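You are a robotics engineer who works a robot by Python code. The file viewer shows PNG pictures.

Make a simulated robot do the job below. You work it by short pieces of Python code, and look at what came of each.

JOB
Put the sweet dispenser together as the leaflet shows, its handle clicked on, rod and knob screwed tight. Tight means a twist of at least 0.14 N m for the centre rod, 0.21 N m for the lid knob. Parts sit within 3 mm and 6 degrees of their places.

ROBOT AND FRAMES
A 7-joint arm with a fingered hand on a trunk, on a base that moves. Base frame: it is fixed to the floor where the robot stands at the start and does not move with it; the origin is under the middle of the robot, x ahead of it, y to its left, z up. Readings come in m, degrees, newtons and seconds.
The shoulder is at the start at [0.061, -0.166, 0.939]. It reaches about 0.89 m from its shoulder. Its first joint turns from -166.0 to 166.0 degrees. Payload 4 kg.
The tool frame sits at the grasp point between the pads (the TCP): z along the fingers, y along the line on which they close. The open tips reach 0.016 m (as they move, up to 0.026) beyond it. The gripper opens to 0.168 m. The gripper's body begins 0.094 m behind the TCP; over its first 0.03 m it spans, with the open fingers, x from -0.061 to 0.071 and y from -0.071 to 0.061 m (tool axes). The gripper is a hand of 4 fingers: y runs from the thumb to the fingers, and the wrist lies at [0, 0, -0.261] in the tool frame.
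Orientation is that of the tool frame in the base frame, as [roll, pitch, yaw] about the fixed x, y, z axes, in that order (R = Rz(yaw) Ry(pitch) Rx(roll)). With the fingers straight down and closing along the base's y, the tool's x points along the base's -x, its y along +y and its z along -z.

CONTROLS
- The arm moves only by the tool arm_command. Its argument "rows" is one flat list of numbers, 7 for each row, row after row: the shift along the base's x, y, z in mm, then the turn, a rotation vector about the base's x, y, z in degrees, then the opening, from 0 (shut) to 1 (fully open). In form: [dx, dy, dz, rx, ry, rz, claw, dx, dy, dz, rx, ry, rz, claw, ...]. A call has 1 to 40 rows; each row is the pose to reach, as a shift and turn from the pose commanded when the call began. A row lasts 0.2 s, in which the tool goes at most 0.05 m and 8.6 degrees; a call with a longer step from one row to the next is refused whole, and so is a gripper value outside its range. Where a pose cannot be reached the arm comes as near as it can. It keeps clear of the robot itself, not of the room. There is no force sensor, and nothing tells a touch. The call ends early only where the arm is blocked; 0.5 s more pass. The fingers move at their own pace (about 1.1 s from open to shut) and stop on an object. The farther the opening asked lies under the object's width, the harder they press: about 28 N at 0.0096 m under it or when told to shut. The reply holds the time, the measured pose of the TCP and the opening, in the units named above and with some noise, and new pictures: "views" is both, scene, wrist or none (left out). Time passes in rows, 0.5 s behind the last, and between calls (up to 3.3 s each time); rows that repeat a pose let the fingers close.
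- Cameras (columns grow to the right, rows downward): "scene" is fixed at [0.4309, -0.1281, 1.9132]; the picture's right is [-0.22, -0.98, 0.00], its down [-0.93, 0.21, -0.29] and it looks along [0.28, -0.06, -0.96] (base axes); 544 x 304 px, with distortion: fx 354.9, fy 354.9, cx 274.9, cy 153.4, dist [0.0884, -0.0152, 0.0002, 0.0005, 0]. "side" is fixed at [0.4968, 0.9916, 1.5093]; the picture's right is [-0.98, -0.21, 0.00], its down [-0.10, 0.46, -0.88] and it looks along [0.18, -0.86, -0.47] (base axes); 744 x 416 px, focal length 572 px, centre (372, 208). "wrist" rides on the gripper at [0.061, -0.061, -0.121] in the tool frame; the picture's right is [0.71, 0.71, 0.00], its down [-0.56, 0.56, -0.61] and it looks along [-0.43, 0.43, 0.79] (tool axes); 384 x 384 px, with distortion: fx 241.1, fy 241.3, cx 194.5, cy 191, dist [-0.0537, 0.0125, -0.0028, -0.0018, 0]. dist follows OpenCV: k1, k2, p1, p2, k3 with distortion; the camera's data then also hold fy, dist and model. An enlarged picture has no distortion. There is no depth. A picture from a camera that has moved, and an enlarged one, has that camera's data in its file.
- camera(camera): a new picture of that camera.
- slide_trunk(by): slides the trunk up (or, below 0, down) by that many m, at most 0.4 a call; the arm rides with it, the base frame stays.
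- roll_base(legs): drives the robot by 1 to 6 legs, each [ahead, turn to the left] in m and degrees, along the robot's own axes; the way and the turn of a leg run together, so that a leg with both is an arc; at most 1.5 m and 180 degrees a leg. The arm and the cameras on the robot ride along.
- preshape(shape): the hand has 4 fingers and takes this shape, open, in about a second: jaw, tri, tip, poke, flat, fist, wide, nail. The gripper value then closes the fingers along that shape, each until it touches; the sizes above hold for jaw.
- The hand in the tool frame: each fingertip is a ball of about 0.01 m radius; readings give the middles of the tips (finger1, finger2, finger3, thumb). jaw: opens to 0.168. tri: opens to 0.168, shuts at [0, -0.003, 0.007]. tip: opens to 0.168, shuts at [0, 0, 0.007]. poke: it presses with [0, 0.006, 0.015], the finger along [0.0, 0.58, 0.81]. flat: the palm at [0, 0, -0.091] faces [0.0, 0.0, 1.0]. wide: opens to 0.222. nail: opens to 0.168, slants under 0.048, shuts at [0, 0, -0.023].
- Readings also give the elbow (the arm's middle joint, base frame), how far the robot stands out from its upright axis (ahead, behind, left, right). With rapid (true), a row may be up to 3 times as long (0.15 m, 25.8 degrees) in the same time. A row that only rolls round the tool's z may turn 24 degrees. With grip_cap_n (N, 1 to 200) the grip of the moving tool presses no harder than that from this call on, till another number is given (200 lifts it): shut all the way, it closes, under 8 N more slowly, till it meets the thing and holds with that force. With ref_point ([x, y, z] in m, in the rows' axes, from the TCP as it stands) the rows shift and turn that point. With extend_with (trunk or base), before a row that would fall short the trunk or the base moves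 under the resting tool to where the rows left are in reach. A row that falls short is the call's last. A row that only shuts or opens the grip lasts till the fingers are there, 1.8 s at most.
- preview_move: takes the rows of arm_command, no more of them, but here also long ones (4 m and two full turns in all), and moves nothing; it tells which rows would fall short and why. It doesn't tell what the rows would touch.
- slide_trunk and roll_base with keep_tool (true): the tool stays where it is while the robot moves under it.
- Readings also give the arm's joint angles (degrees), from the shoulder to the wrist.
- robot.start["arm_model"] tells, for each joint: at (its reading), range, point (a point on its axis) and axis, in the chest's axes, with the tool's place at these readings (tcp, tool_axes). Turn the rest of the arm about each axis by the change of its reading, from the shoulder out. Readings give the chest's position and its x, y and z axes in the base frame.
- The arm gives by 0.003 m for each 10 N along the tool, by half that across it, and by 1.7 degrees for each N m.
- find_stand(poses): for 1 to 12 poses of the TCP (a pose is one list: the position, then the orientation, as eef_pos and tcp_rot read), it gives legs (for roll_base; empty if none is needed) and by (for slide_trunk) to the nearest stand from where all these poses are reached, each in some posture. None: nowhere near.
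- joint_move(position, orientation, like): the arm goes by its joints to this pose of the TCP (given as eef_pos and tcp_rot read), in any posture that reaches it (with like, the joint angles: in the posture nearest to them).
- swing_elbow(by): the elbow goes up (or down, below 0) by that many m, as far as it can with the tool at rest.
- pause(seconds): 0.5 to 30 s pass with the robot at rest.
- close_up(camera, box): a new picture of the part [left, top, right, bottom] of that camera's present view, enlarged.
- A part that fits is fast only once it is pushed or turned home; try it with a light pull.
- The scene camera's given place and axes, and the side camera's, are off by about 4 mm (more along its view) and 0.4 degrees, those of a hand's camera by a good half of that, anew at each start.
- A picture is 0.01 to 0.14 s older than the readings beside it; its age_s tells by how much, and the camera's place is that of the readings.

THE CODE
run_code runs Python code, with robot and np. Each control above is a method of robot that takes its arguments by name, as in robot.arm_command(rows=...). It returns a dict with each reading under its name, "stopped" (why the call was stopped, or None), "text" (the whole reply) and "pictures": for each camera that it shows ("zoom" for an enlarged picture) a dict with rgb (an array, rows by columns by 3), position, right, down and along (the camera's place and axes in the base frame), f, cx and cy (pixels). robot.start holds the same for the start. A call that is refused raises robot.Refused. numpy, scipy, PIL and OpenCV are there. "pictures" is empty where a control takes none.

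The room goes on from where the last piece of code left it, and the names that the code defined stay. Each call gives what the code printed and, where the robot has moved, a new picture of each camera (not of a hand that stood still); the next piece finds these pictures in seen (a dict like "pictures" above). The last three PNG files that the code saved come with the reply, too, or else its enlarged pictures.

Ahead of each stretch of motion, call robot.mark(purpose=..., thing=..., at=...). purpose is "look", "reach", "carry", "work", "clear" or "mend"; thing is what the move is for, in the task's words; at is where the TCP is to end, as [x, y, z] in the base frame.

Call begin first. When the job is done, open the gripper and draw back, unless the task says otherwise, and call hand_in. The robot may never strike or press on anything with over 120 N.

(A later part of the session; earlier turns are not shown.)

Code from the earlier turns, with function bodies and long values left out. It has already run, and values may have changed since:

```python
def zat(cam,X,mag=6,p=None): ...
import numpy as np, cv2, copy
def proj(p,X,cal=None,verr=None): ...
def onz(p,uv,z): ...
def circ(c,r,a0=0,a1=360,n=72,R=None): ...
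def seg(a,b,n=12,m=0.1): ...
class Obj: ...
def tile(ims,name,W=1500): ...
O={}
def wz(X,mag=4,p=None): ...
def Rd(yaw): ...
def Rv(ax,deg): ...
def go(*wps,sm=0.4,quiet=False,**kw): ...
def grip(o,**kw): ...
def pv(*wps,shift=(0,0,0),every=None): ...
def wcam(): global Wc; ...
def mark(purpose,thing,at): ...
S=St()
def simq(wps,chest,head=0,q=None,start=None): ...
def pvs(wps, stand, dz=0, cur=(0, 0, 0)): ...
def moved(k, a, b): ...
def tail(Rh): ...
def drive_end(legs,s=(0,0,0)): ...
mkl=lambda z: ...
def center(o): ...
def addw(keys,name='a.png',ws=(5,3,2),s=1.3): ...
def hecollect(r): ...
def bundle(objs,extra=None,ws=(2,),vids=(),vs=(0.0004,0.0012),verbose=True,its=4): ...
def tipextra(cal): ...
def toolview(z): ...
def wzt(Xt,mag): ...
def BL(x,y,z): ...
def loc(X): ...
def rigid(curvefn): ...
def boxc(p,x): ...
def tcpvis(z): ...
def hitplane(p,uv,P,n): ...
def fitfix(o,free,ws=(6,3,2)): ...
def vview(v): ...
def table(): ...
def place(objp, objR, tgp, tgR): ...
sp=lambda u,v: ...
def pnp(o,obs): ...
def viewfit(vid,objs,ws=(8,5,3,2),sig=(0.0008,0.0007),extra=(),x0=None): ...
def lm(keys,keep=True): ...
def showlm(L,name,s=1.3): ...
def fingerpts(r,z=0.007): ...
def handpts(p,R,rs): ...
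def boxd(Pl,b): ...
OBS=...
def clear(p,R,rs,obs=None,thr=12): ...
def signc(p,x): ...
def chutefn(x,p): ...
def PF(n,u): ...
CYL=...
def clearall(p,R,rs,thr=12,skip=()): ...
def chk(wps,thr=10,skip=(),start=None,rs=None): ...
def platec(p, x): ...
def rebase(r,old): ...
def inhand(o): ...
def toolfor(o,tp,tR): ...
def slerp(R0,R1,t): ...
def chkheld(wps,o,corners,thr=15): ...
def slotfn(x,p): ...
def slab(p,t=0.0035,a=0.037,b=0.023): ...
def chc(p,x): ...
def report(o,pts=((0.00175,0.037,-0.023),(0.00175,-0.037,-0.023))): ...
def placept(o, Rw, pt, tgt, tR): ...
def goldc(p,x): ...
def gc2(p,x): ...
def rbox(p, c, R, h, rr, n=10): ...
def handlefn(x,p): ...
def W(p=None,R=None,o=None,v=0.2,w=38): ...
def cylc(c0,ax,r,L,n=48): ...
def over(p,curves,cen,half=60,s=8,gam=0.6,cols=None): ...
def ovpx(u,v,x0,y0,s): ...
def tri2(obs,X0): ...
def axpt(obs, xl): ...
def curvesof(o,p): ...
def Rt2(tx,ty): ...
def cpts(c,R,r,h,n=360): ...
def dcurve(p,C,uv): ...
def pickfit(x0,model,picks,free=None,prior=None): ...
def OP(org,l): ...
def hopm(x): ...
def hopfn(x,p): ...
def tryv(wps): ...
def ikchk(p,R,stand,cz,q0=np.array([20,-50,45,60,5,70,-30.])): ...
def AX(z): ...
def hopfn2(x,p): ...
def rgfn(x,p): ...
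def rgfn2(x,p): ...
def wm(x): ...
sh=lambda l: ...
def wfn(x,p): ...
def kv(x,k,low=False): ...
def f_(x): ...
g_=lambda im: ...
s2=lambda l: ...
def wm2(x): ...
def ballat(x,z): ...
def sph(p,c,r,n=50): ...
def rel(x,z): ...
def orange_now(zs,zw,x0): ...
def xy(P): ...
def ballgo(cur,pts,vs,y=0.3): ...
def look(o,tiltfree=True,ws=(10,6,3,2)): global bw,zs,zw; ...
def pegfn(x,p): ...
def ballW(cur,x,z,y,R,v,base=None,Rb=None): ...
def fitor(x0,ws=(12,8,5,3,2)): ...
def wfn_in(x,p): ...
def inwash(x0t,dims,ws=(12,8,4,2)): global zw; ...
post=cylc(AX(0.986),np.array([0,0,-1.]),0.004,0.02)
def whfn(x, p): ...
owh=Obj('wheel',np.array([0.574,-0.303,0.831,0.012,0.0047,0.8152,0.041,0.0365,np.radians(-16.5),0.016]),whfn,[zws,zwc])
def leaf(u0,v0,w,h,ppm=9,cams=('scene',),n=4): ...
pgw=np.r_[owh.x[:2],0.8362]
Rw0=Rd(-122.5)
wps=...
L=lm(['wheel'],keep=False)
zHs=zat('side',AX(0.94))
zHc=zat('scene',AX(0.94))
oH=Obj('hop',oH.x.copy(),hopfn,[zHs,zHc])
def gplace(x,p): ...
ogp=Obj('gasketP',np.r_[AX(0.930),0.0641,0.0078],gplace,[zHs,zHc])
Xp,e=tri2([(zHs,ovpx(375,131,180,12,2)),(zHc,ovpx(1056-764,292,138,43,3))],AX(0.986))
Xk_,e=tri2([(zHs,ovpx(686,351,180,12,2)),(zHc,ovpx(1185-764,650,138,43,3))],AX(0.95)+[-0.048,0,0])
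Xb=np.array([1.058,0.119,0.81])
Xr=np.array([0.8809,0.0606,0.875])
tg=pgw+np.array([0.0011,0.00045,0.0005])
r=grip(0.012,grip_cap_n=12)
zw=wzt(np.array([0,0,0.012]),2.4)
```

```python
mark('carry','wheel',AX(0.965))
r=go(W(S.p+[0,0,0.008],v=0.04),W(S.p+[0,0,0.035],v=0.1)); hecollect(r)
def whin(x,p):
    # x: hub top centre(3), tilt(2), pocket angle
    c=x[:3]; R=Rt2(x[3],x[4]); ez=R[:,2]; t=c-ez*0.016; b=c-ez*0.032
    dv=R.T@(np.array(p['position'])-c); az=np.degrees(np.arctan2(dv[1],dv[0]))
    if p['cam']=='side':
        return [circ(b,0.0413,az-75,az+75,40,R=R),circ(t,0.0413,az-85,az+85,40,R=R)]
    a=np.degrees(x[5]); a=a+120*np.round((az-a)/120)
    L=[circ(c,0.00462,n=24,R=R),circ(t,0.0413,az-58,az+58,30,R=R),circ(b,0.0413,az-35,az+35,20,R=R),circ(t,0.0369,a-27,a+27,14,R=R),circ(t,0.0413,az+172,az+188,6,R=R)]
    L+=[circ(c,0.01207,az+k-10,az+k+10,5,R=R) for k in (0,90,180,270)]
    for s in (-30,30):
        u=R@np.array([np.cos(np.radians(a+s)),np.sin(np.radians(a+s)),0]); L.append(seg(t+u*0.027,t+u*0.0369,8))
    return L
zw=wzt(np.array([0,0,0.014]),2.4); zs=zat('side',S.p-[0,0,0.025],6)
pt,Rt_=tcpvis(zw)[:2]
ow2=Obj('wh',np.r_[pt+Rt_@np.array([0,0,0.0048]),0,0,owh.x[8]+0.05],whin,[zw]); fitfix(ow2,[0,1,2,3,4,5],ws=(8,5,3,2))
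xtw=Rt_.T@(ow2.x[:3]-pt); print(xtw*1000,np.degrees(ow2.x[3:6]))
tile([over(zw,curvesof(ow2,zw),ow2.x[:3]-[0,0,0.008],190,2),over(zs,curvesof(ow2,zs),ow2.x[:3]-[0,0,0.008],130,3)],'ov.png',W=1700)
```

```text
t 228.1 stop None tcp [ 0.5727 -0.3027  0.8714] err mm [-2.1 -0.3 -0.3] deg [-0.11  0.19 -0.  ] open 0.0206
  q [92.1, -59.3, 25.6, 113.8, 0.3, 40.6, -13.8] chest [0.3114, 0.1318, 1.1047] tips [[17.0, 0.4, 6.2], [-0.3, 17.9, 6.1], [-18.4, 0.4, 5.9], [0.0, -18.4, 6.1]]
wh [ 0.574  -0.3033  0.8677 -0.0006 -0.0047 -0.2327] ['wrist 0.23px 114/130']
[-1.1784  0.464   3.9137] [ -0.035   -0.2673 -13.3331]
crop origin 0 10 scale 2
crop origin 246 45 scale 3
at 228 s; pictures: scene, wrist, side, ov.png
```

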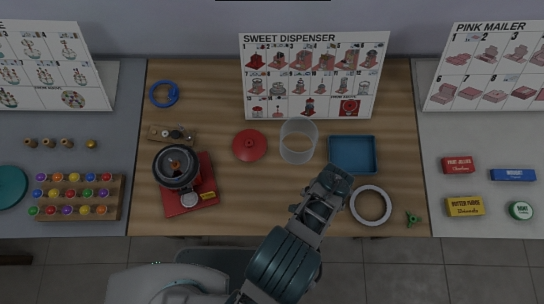

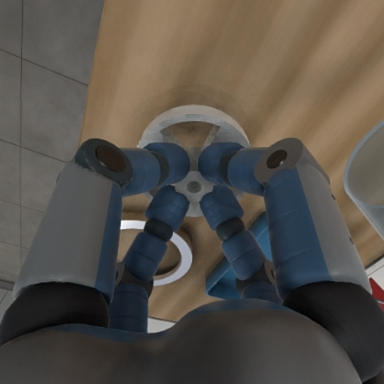

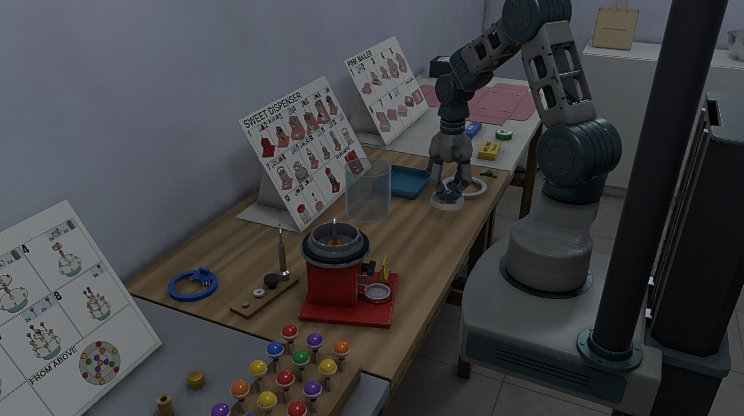

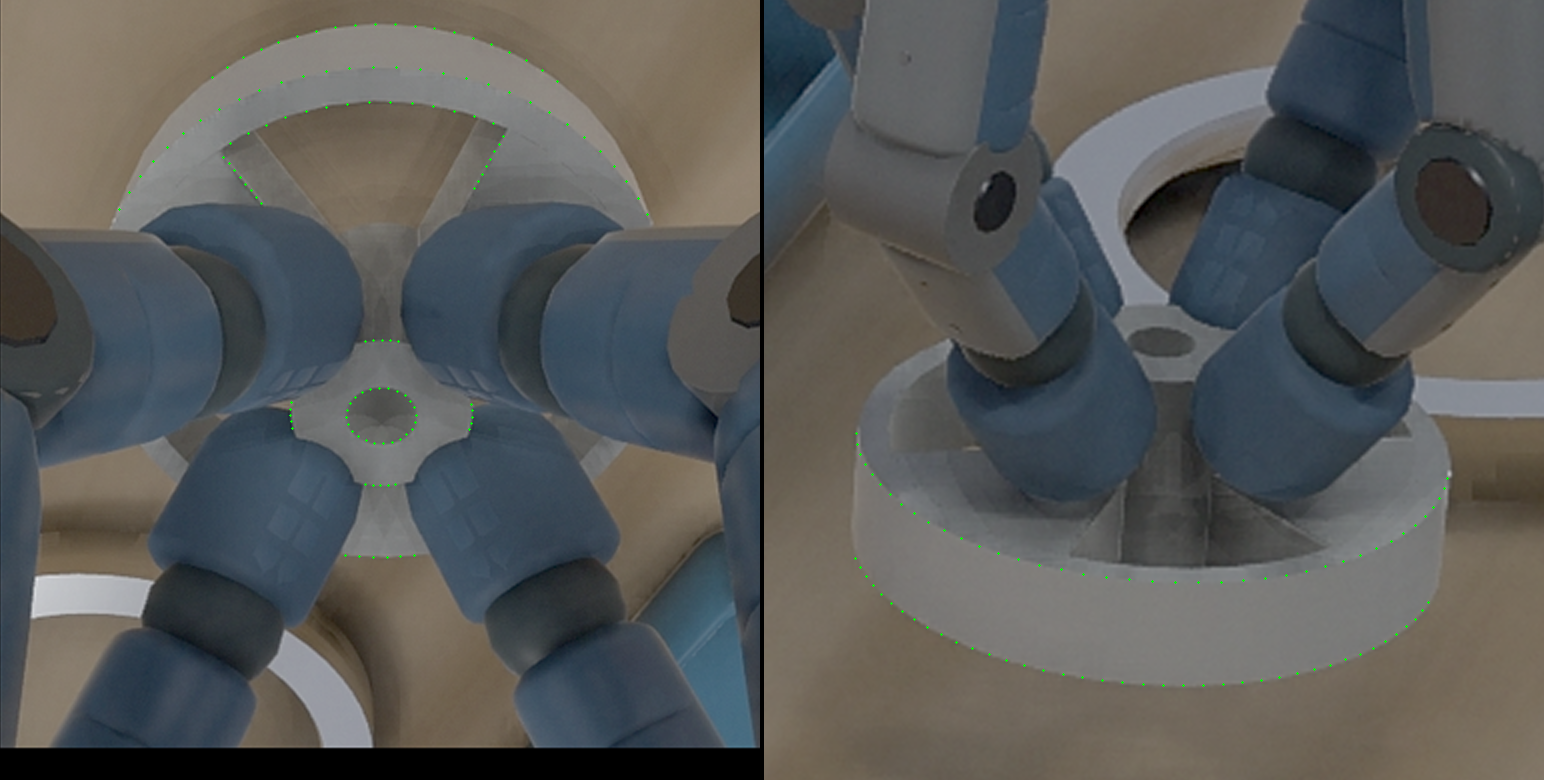

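```python
Rw1=Rv([0,0,1],4.3+13.33)@S.R
hov=AX(1.027)-np.r_[(Rw1@xtw)[:2],0]+np.array([0.0,-0.0002,0.0004])
wps=[W(S.p+[0.01,0.025,0.09],v=0.25),W(np.array([0.68,-0.08,1.04]),slerp(S.R,Rw1,0.7),v=0.28),W(hov+[-0.004,-0.008,0.013],Rw1,v=0.2),W(hov,v=0.06)]
print(pv(*wps)); chk(wps,thr=15,rs=[0.02]*4)
r=go(*wps); hecollect(r)
L=lm(['hop','gasketP'],keep=False); viewfit(S.n,[],extra=L)
zw=wzt(np.array([0,0,0.014]),2.4); zs=zat('side',S.p-[0,0,0.025],6)
pt,Rt_=tcpvis(zw)[:2]
ow2=Obj('wh',np.r_[pt+Rt_@xtw,0,0,np.radians(4.3)],whin,[zw,zs]); fitfix(ow2,[0,1,2,3,4,5],ws=(8,5,3,2))
bt=ow2.x[:3]-Rt2(*ow2.x[3:5])[:,2]*0.032
print(Rt_.T@(ow2.x[:3]-pt)*1000,np.degrees(ow2.x[3:6]),'bottom',loc(bt))
post=cylc(AX(0.98),np.array([0,0,-1.]),0.004,0.02)
tile([over(zw,curvesof(ow2,zw)+post,ow2.x[:3]-[0,0,0.008],190,2),over(zs,curvesof(ow2,zs)+post,ow2.x[:3]-[0,0,0.025],130,3)],'ov.png',W=1700)
```

```text
every row is in reach
clearance {} rows 14
Traceback (most recent call last):
  File "code188", line 6, in <module>
    r=go(*wps); hecollect(r)
Refused: row 4 steps farther than a row can; nothing moved
at 228 s; pictures: scene, wrist, side
```

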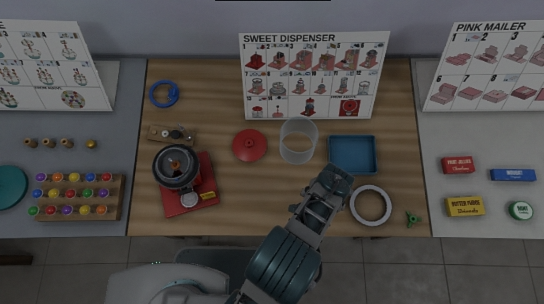

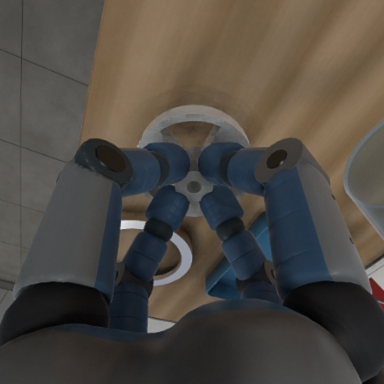

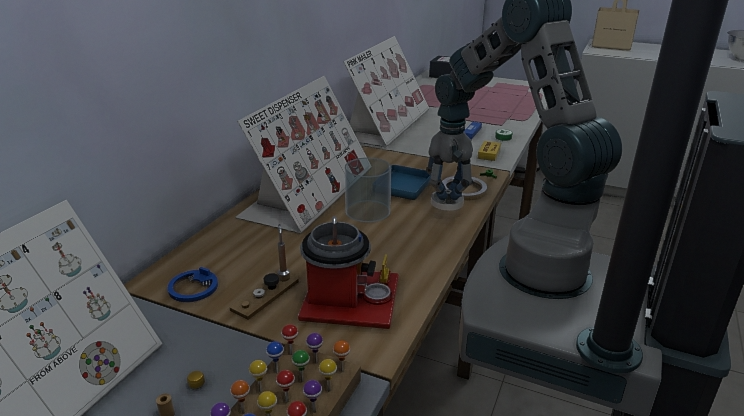

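```python
wps[0]['v']=0.22; wps[1]['v']=0.24
r=go(*wps); hecollect(r)
L=lm(['hop','gasketP'],keep=False); viewfit(S.n,[],extra=L)
zw=wzt(np.array([0,0,0.014]),2.4); zs=zat('side',S.p-[0,0,0.025],6)
pt,Rt_=tcpvis(zw)[:2]
ow2=Obj('wh',np.r_[pt+Rt_@xtw,0,0,np.radians(4.3)],whin,[zw,zs]); fitfix(ow2,[0,1,2,3,4,5],ws=(8,5,3,2))
bt=ow2.x[:3]-Rt2(*ow2.x[3:5])[:,2]*0.032
print(Rt_.T@(ow2.x[:3]-pt)*1000,np.degrees(ow2.x[3:6]),'bottom',loc(bt))
post=cylc(AX(0.98),np.array([0,0,-1.]),0.004,0.02)
tile([over(zw,curvesof(ow2,zw)+post,ow2.x[:3]-[0,0,0.008],190,2),over(zs,curvesof(ow2,zs)+post,ow2.x[:3]-[0,0,0.025],130,3)],'ov.png',W=1700)
```

```text
t 231.6 stop None tcp [0.7563 0.0907 1.0271] err mm [-1.9  0.6 -0.3] deg [ 0.    0.   -0.23] open 0.0206
  q [52.0, -86.5, 5.7, 105.9, -0.2, 68.4, 36.2] chest [0.3112, 0.1326, 1.1024] tips [[17.0, 0.4, 6.2], [-0.3, 17.9, 6.1], [-18.4, 0.4, 5.9], [0.2, -16.9, 5.2]]
view 112 [ 1.24 -0.21 -0.95] [0.004 0.012 0.003] inl 200 / 338 vis-cmd [-0.41  0.27 -1.38] [ 0.03  0.08 -0.03]
wh [ 0.758   0.0894  1.0232  0.0026 -0.0016  0.0811] ['wrist 0.49px 92/130', 'side 0.22px 69/80']
[-0.8555  0.4506  2.7867] [ 0.1514 -0.0909  4.6469] bottom [ -0.2567   0.4943 991.2368]
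crop origin 1 12 scale 2
crop origin 242 83 scale 3
at 232 s; pictures: scene, wrist, side, ov.png
```

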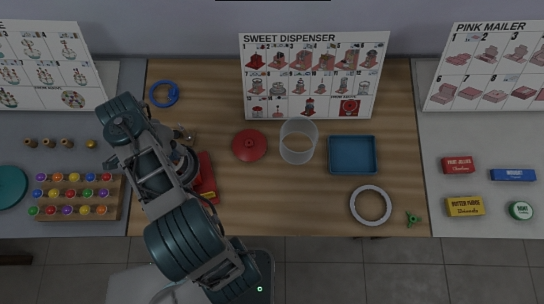

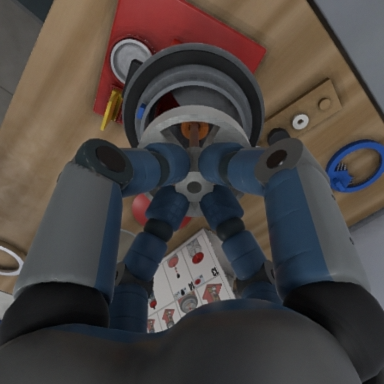

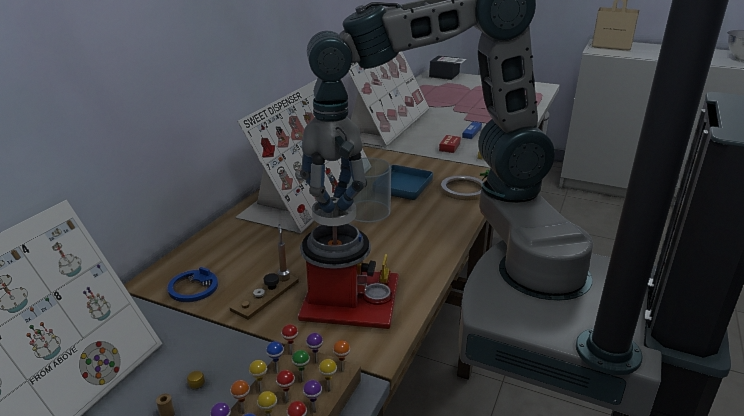

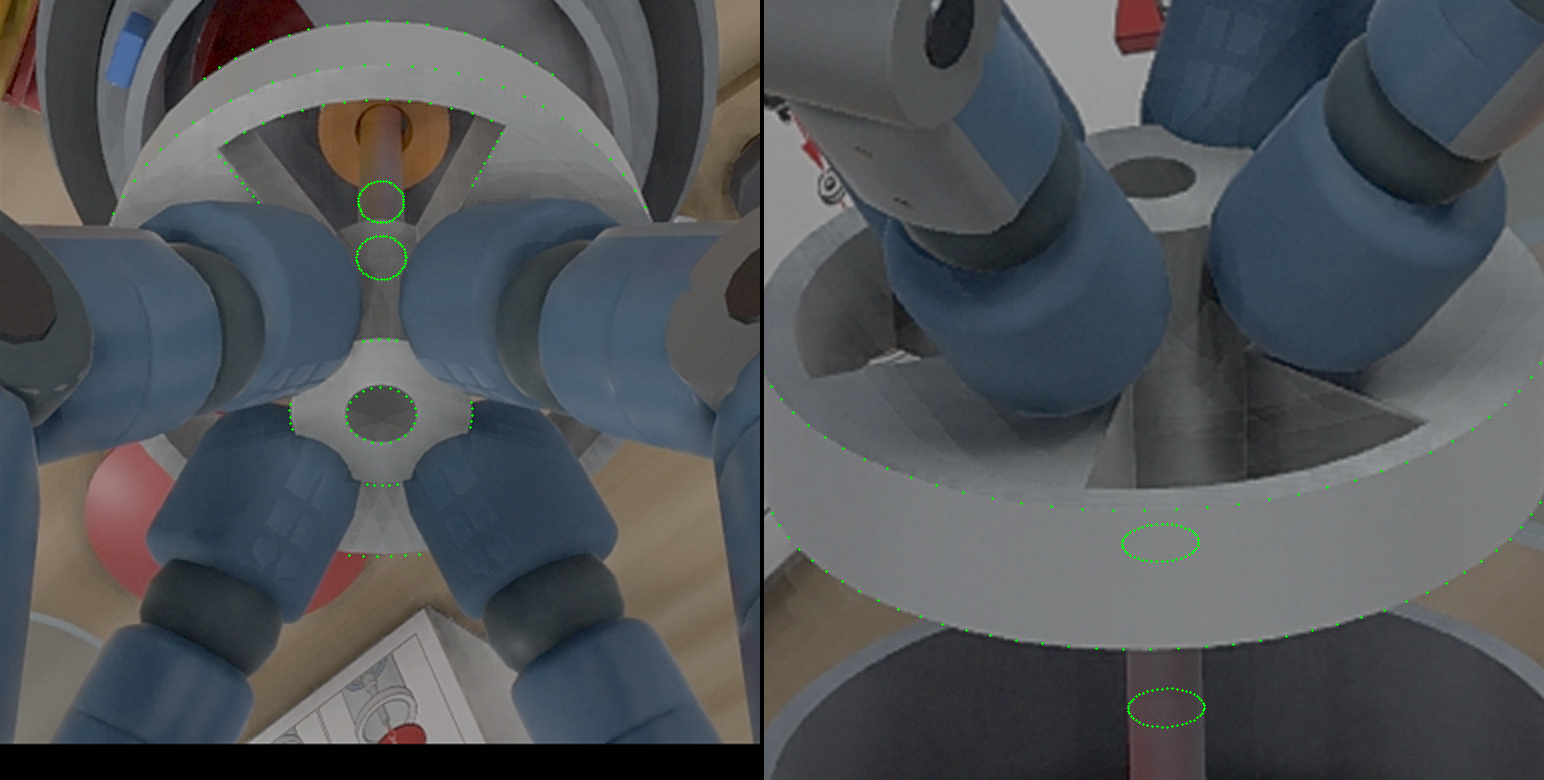

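```python
import inspect
print(S.p,S.o)
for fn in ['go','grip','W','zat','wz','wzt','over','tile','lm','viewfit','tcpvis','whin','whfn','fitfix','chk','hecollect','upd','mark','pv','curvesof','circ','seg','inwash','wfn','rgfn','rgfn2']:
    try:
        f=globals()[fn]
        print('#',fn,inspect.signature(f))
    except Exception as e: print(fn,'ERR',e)
print([k for k in O.keys()])
print(ow2.x if hasattr(ow2,'x') else ow2)
print(xtw)
```

```text
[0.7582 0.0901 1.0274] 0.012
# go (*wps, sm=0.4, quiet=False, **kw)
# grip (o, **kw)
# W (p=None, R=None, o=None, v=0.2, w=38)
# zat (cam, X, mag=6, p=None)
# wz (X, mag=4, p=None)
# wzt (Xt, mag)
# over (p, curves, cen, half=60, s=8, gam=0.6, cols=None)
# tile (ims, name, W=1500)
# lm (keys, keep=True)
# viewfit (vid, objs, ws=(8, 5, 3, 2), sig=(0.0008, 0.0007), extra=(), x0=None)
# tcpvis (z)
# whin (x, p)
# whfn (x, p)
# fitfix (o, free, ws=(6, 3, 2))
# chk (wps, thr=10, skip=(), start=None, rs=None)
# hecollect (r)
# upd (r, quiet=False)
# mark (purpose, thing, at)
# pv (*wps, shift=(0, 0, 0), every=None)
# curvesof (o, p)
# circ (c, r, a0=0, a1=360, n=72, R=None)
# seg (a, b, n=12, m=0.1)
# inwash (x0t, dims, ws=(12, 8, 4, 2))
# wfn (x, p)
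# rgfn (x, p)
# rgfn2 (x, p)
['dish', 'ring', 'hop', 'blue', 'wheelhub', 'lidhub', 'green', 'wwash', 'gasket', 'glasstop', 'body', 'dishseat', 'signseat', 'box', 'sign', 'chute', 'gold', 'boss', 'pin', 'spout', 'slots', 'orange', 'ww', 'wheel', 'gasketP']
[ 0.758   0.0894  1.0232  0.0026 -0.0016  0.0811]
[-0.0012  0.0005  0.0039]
at 232 s; pictures: none, as the robot has not moved
```

```python
Xw=np.array([0.7584,0.0891,0.99])
z1=zat('scene',Xw,6); z2=zat('side',Xw,6); z3=wz(Xw,2)
from PIL import Image
print(type(z1), z1.keys() if hasattr(z1,'keys') else None)
ims=[Image.fromarray(z['rgb']) for z in (z1,z2,z3)]
tile(ims,'t.png',1500)
print(AX(0.9857), AX(0.93))
```

```text
<class 'dict'> dict_keys(['position', 'right', 'down', 'along', 'f', 'cx', 'cy', 'age_s', 'rgb', 'cam'])
Traceback (most recent call last):
  File "code191", line 6, in <module>
    tile(ims,'t.png',1500)
    ~~~~^^^^^^^^^^^^^^^^^^
AttributeError: 'Image' object has no attribute 'shape'. Did you mean: 'save'?
at 232 s; pictures: 828_zoom.png, 829_zoom.png, 830_zoom.png
```

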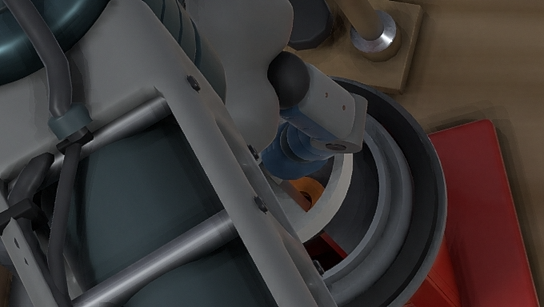

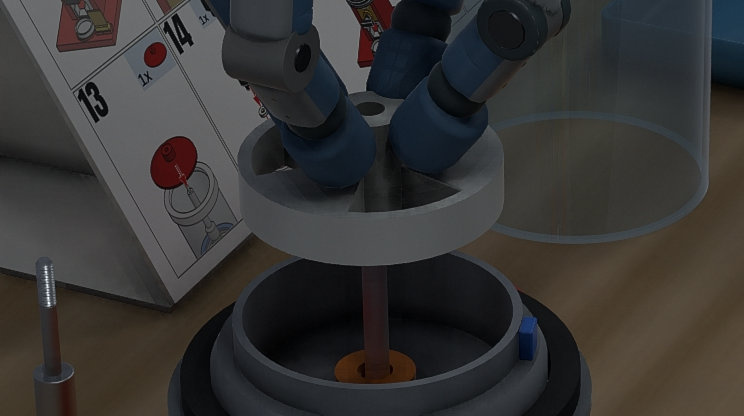

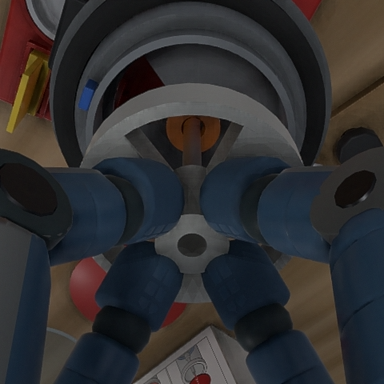

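```python
mark('carry','wheel',[0.7584,0.0896,0.964])
p0=S.p.copy()
pa=p0+np.array([0.00018,-0.00044,-0.002])
pb=pa+np.array([0,0,-0.014])
r=go(W(pa,v=0.02),W(pb,v=0.025))
hecollect(r)
z2=zat('side',[0.7584,0.0891,0.985],6); z3=wz([0.7584,0.0891,0.985],2)
tile([z2['rgb'],z3['rgb']],'t.png',1500)
```

```text
t 233.2 stop None tcp [0.7554 0.0908 1.0099] err mm [-3.   1.1 -1.5] deg [ 0.    0.   -0.13] open 0.0205
  q [52.3, -86.8, 6.8, 107.7, -0.2, 65.5, 36.1] chest [0.3113, 0.1326, 1.1024] tips [[17.0, 0.4, 6.2], [-0.3, 17.9, 6.1], [-18.2, -0.3, 4.7], [0.2, -16.9, 5.2]]
at 233 s; pictures: scene, wrist, side, t.png
```

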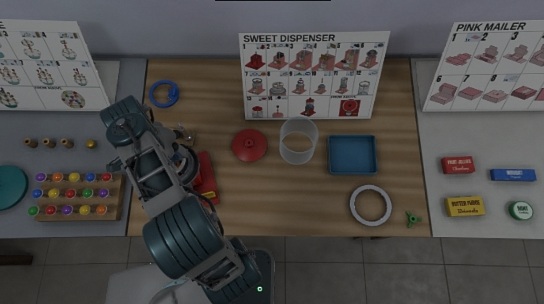

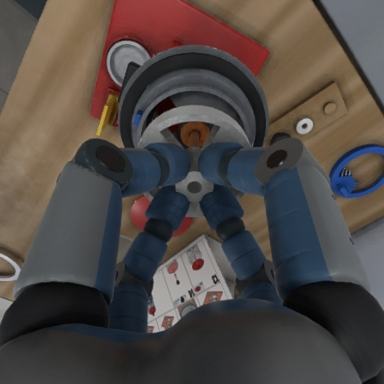

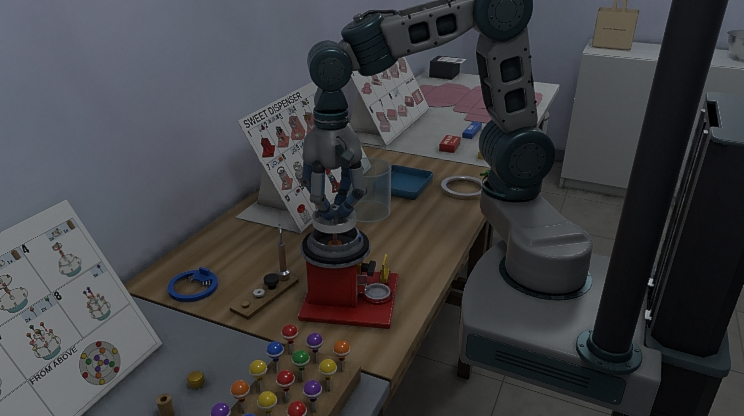

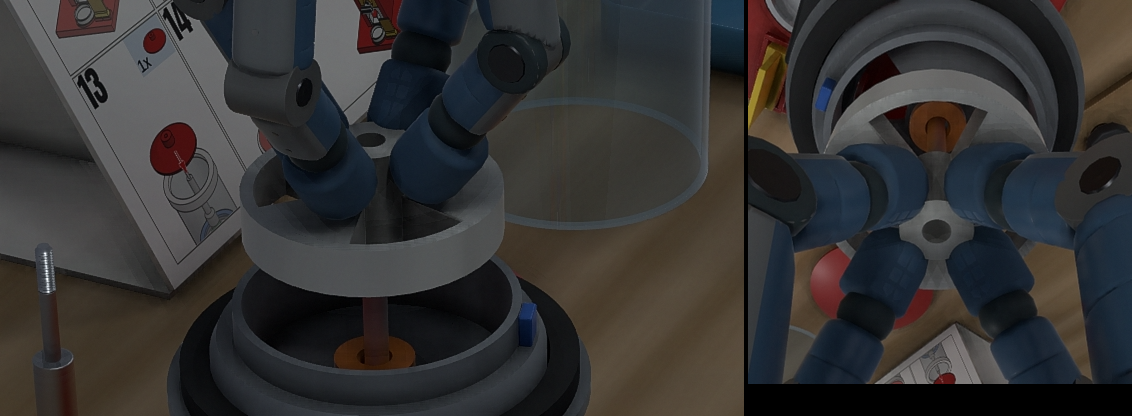

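```python
pc=S.p.copy(); pc[2]=0.9652
pm=pc.copy(); pm[2]=0.972
r=go(W(pm,v=0.06),W(pc,v=0.025))
hecollect(r)
z2=zat('side',[0.7584,0.0891,0.955],6); z3=wz([0.7584,0.0891,0.945],2)
tile([z2['rgb'],z3['rgb']],'t.png',1500)
```

```text
t 235.1 stop None tcp [0.7558 0.0893 0.9645] err mm [-2.6 -0.4 -0.7] deg [ 0.    0.   -0.13] open 0.0204
  q [52.8, -87.3, 10.9, 112.5, -0.1, 56.7, 36.1] chest [0.3113, 0.1326, 1.1024] tips [[17.0, 0.4, 6.2], [-0.3, 17.9, 6.1], [-18.7, 0.7, 6.6], [0.2, -18.4, 5.5]]
at 235 s; pictures: scene, wrist, side, t.png
```

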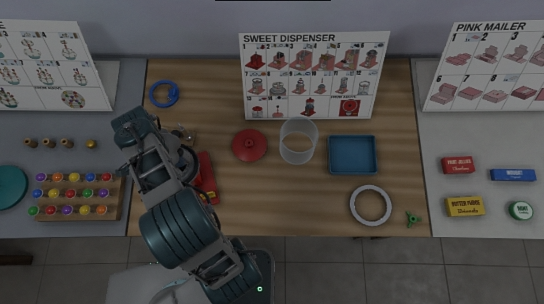

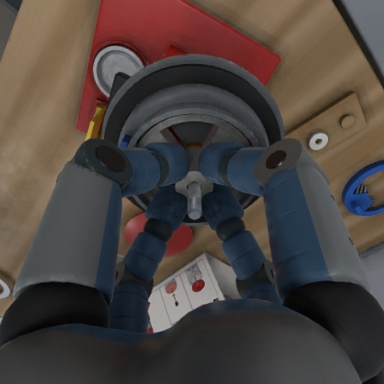

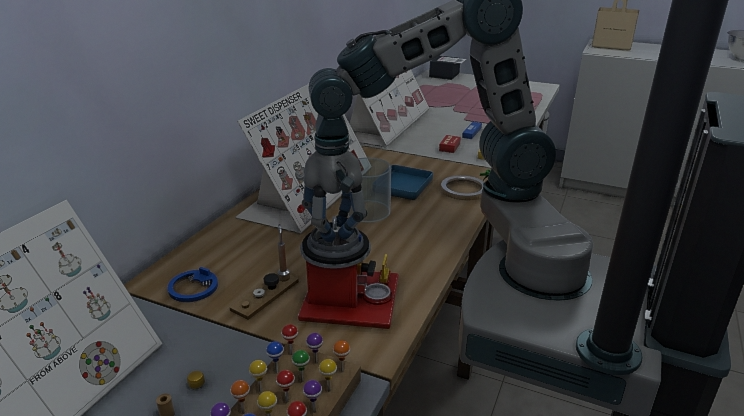

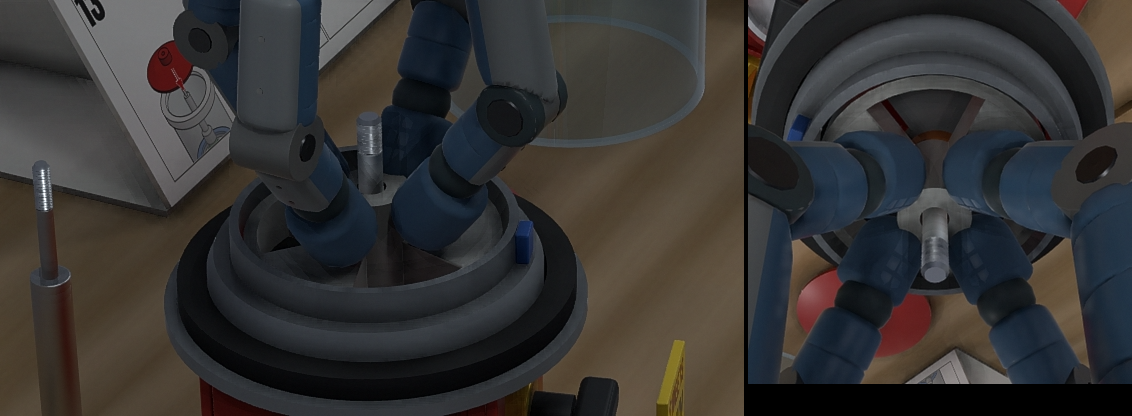

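```python
Xb=np.array([1.058,0.119,0.81])
zbs=zat('scene',Xb,6); zbc=zat('side',Xb,6); zbw=wz(Xb,4)
import cv2
def up(im,s): return cv2.resize(im,None,fx=s,fy=s,interpolation=cv2.INTER_CUBIC)
def gam(im,g=0.6): return (255*(im/255.)**g).astype(np.uint8)
def cropX(z,X,hw,hh,s,g=0.6):
    u,v=proj(z,np.array(X)); u=int(u);v=int(v)
    im=z['rgb'][max(0,v-hh):v+hh,max(0,u-hw):u+hw]
    return gam(up(im,s),g)
tile([cropX(zbs,Xb,125,125,3),cropX(zbc,Xb,180,125,3)],'t.png',1900)
tile([gam(up(zbw['rgb'],2))],'t2.png',800)
print(O['blue'].x)
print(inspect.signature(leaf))
```

```text
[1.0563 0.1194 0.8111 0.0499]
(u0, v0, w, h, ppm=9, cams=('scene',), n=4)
at 235 s; pictures: t.png, t2.png
```

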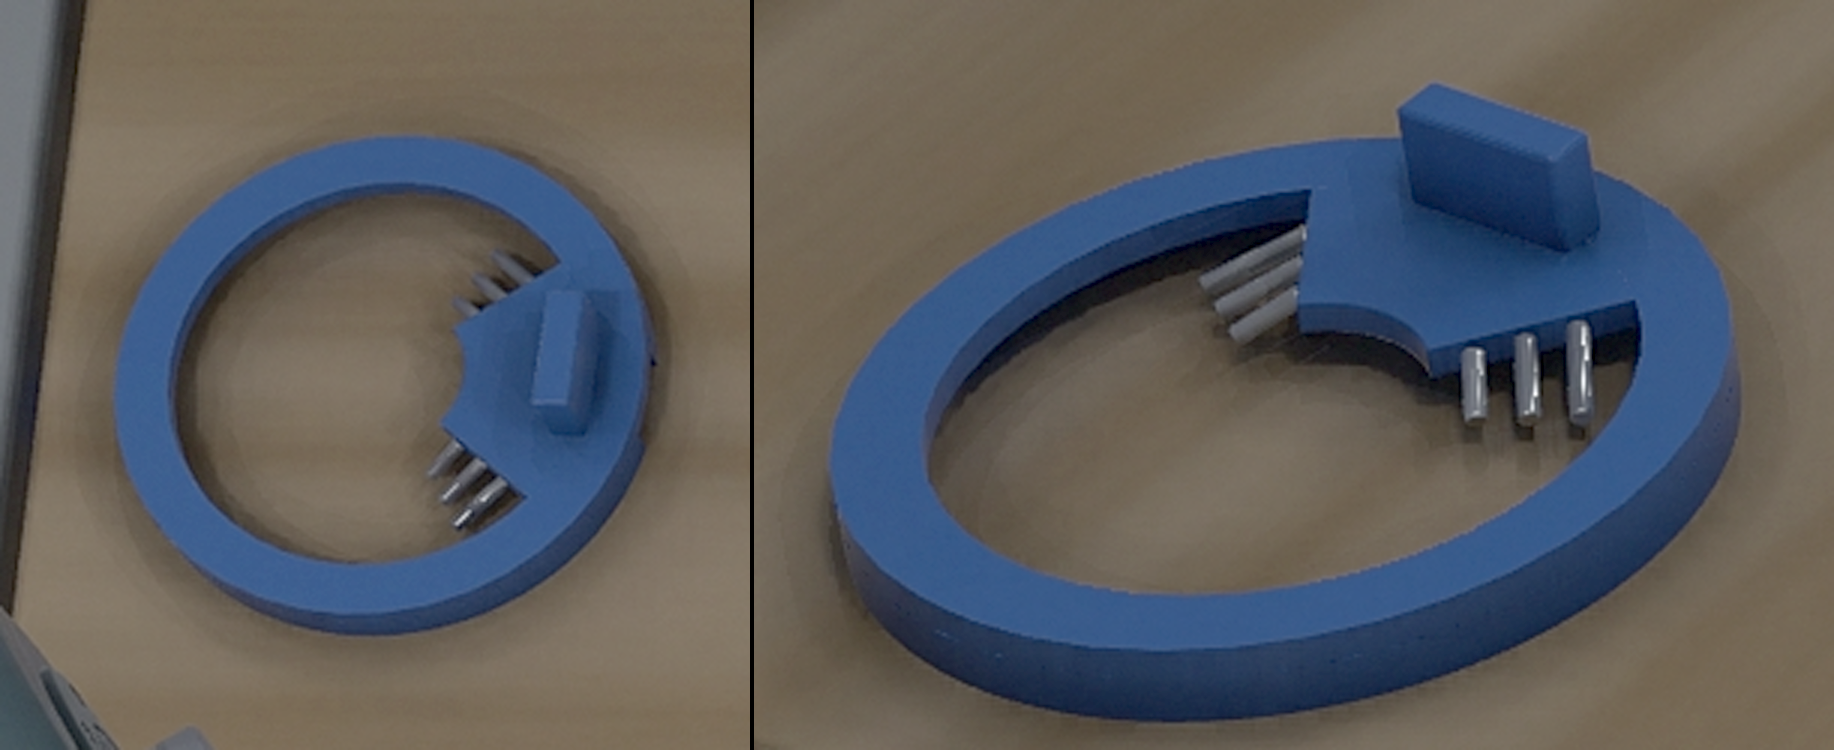

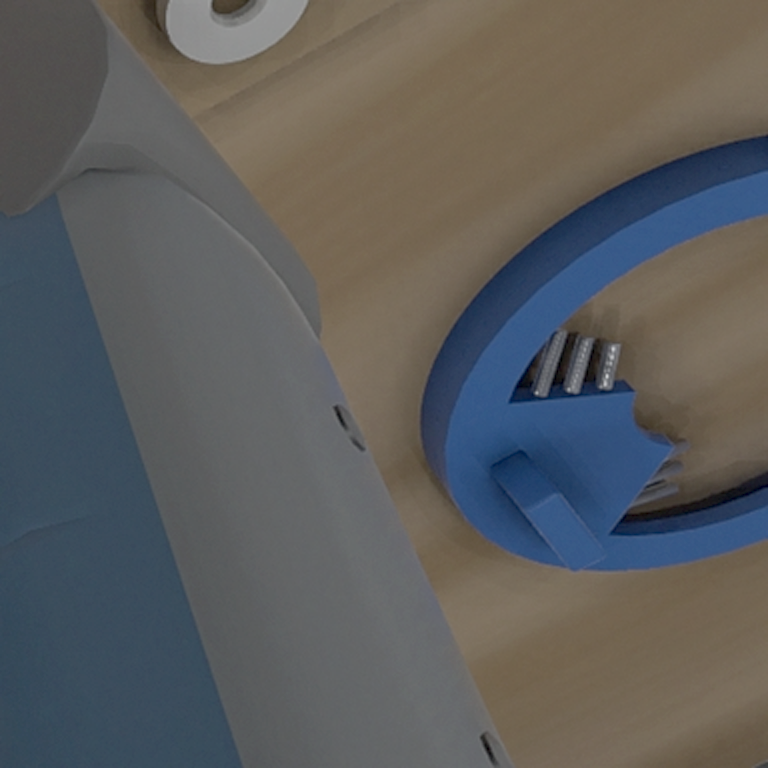

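```python
def crop2px(z,X,hw,hh,s,pt,off=0):
    u,v=proj(z,np.array(X)); u=int(u);v=int(v)
    return np.array([max(0,u-hw)+(pt[0]-off+0.5)/s-0.5, max(0,v-hh)+(pt[1]+0.5)/s-0.5])
ps={'Ai':(456,327),'Bi':(441,426),'Ao':(558,262),'Bo':(524,497)}
pc_={'Ai':(1301,303),'Bi':(1429,349),'Ao':(1311,189),'Bo':(1634,300)}
pw={'Ai':(673,447),'Bi':(633,392),'Ao':(608,535),'Bo':(511,403)}
Pb={}
for k in ps:
    a=crop2px(zbs,Xb,125,125,3,ps[k]); b=crop2px(zbc,Xb,180,125,3,pc_[k],754); c=(np.array(pw[k])+0.5)/2-0.5
    X=tri2([(zbs,a),(zbc,b)],Xb)
    Pb[k]=X
    print(k,X, 'onz',onz(zbs,a,0.811),onz(zbc,b,0.811),onz(zbw,c,0.811))
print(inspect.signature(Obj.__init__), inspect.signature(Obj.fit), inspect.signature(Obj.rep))
print(rgfn(np.array([1.0563,0.1194,0.8111,0.0499,0.042,0.01]),zbs)[0].shape if True else '')
```

```text
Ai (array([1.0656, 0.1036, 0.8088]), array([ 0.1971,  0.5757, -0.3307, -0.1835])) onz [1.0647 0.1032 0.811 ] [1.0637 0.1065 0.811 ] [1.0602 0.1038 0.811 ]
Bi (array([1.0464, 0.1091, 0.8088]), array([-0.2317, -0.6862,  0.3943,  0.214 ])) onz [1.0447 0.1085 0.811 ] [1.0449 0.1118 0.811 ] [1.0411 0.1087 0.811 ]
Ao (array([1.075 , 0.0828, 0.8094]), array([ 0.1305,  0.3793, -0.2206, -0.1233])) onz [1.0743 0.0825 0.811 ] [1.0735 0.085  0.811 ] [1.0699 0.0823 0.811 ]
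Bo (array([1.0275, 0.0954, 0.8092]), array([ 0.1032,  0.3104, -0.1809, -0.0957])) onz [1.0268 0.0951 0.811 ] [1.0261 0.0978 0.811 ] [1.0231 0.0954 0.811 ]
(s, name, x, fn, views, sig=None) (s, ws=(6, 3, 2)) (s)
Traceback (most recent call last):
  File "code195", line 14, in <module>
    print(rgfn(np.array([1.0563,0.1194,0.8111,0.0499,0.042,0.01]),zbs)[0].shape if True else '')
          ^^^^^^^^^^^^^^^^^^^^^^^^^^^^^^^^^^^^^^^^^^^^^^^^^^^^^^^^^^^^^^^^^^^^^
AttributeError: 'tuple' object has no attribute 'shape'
at 235 s; pictures: none, as the robot has not moved
```

```python
a=rgfn(np.array([1.0563,0.1194,0.8111,0.0499,0.042,0.01]),zbs)
print(len(a),[ (type(t), [np.shape(q) for q in t]) for t in a])
b=circ([0,0,0],1,n=4); print(b)
print(seg([0,0,0],[1,0,0],n=3))
import dis
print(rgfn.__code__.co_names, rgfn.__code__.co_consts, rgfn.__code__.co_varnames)
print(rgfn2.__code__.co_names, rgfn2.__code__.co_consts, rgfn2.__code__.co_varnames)
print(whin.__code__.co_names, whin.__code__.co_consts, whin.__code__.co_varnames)
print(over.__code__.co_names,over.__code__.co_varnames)
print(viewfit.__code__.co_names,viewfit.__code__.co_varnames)
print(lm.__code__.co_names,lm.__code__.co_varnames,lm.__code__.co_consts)
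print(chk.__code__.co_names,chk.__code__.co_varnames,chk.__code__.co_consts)
print(CYL); print(OBS.keys())
```

```text
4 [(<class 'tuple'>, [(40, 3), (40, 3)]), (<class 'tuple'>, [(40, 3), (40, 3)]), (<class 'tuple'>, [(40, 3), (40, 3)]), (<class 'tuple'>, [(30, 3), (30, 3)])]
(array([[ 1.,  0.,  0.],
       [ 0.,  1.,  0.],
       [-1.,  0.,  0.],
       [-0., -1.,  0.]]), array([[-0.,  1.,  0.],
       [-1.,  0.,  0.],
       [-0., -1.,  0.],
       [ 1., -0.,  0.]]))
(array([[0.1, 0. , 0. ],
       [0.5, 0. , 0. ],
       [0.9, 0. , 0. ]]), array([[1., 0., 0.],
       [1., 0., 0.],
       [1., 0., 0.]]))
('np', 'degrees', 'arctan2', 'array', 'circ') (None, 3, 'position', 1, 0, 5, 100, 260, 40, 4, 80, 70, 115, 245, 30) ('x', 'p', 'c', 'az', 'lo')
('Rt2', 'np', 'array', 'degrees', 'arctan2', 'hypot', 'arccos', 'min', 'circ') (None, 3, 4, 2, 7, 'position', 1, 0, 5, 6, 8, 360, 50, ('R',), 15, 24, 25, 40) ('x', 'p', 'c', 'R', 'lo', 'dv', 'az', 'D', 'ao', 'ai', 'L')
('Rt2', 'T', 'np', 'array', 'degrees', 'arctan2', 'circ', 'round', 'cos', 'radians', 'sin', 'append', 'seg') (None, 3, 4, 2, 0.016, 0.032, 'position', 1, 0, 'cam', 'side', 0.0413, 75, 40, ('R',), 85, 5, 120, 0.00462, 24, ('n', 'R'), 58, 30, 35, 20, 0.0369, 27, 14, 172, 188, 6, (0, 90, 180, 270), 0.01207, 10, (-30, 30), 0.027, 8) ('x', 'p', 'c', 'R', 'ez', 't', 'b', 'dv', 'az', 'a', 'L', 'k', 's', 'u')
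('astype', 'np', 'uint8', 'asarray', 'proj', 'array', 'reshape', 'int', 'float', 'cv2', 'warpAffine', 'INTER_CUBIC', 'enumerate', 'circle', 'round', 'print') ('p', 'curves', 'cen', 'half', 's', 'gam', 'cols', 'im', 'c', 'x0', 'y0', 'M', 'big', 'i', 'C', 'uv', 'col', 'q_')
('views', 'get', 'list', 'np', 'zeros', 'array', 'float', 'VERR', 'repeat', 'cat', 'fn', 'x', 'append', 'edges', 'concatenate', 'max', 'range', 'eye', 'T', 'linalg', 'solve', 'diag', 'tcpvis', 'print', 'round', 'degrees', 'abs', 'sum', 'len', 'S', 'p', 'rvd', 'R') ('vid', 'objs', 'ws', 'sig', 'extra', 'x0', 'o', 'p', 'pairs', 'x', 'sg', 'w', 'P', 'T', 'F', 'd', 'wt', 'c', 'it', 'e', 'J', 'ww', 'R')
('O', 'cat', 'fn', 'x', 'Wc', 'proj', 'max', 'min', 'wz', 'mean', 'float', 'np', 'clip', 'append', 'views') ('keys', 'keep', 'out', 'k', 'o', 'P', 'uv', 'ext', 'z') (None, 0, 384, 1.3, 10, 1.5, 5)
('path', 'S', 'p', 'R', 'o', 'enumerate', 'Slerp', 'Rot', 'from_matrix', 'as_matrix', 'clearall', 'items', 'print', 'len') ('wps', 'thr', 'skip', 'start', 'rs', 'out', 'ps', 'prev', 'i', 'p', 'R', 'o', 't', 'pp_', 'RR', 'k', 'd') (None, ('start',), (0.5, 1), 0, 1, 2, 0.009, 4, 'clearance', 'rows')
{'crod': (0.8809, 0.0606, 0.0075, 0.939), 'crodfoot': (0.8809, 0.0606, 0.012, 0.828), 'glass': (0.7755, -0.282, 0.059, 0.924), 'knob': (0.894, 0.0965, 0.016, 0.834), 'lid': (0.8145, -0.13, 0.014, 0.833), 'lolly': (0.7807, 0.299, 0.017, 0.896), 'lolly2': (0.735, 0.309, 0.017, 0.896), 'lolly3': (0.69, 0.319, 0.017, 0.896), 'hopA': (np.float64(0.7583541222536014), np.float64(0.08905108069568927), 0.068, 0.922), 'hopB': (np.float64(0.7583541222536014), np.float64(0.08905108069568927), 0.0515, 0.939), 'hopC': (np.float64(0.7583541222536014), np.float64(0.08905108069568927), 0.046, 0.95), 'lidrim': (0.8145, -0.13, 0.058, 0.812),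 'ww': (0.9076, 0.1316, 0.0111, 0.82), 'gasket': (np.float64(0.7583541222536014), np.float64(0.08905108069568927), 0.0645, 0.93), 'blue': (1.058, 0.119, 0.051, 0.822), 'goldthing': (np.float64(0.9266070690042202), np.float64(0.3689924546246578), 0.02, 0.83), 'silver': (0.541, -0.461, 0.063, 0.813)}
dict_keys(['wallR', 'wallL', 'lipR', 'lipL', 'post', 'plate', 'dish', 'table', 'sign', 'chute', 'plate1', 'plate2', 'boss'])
at 235 s; pictures: none, as the robot has not moved
```

```python
def bluefn(x,p):
    c=np.array(x[:3]); R=Rt2(x[3],x[4]); ph=np.degrees(x[5]); ro,ri,h,al=x[6],x[7],x[8],np.degrees(x[9])
    dv=R.T@(np.array(p['position'])-c); az=np.degrees(np.arctan2(dv[1],dv[0]))
    L=[circ(c,ro,az+95,az+265,36,R=R), circ(c,ro,az-70,az+70,24,R=R), circ(c-R[:,2]*h,ro,az-65,az+65,24,R=R), circ(c,ri,ph+al+8,ph+360-al-8,48,R=R)]
    for s in (-1,1):
        a=np.radians(ph+s*al); u=R@np.array([np.cos(a),np.sin(a),0])
        L.append(seg(c+u*0.017,c+u*ri,n=12))
    return L
x0=np.array([1.0582,0.1205,0.8092,0,0,np.radians(255),0.0505,0.040,0.010,np.radians(37)])
ob=Obj('blue2',x0,bluefn,[zbs,zbc])
fitfix(ob,[0,1,2,5,6,7,8,9],ws=(8,5,3,2))
print(ob.x,np.degrees(ob.x[[5,9]]))
ims=[over(z,curvesof(ob,z),ob.x[:3],half=h,scale=s) if False else over(z,curvesof(ob,z),ob.x[:3],h,s) for z,h,s in ((zbs,110,3.5),(zbc,170,2.3))]
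tile(ims,'t.png',1600)
```

```text
blue2 [1.0596 0.119  0.8089 0.     0.     4.4488 0.05   0.0399 0.01   0.6665] ['scene 0.13px 145/156', 'side 0.11px 152/156']
[1.0596 0.119  0.8089 0.     0.     4.4488 0.05   0.0399 0.01   0.6665] [254.8988  38.1897]
Traceback (most recent call last):
  File "code197", line 13, in <module>
    ims=[over(z,curvesof(ob,z),ob.x[:3],half=h,scale=s) if False else over(z,curvesof(ob,z),ob.x[:3],h,s) for z,h,s in ((zbs,110,3.5),(zbc,170,2.3))]
                                                                      ~~~~^^^^^^^^^^^^^^^^^^^^^^^^^^^^^^^
  File "code99", line 7, in over
    big=cv2.warpAffine(im,M,(2*half*s,2*half*s),flags=cv2.INTER_CUBIC)
cv2.error: OpenCV(4.12.0) :-1: error: (-5:Bad argument) in function 'warpAffine'
> Overload resolution failed:
>  - Can't parse 'dsize'. Sequence item with index 0 has a wrong type
>  - Can't parse 'dsize'. Sequence item with index 0 has a wrong type
at 235 s; pictures: none, as the robot has not moved
```

```python
ims=[over(z,curvesof(ob,z),ob.x[:3],h,s) for z,h,s in ((zbs,100,4),(zbc,170,3))]
tile(ims,'t.png',1900)
zl=zat('scene',[0.96,-0.30,0.93],2.5)
tile([gam(up(zl['rgb'],3))],'t2.png',1700)
```

```text
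crop origin 167 67 scale 4
crop origin 197 30 scale 3
at 235 s; pictures: t.png, t2.png
```

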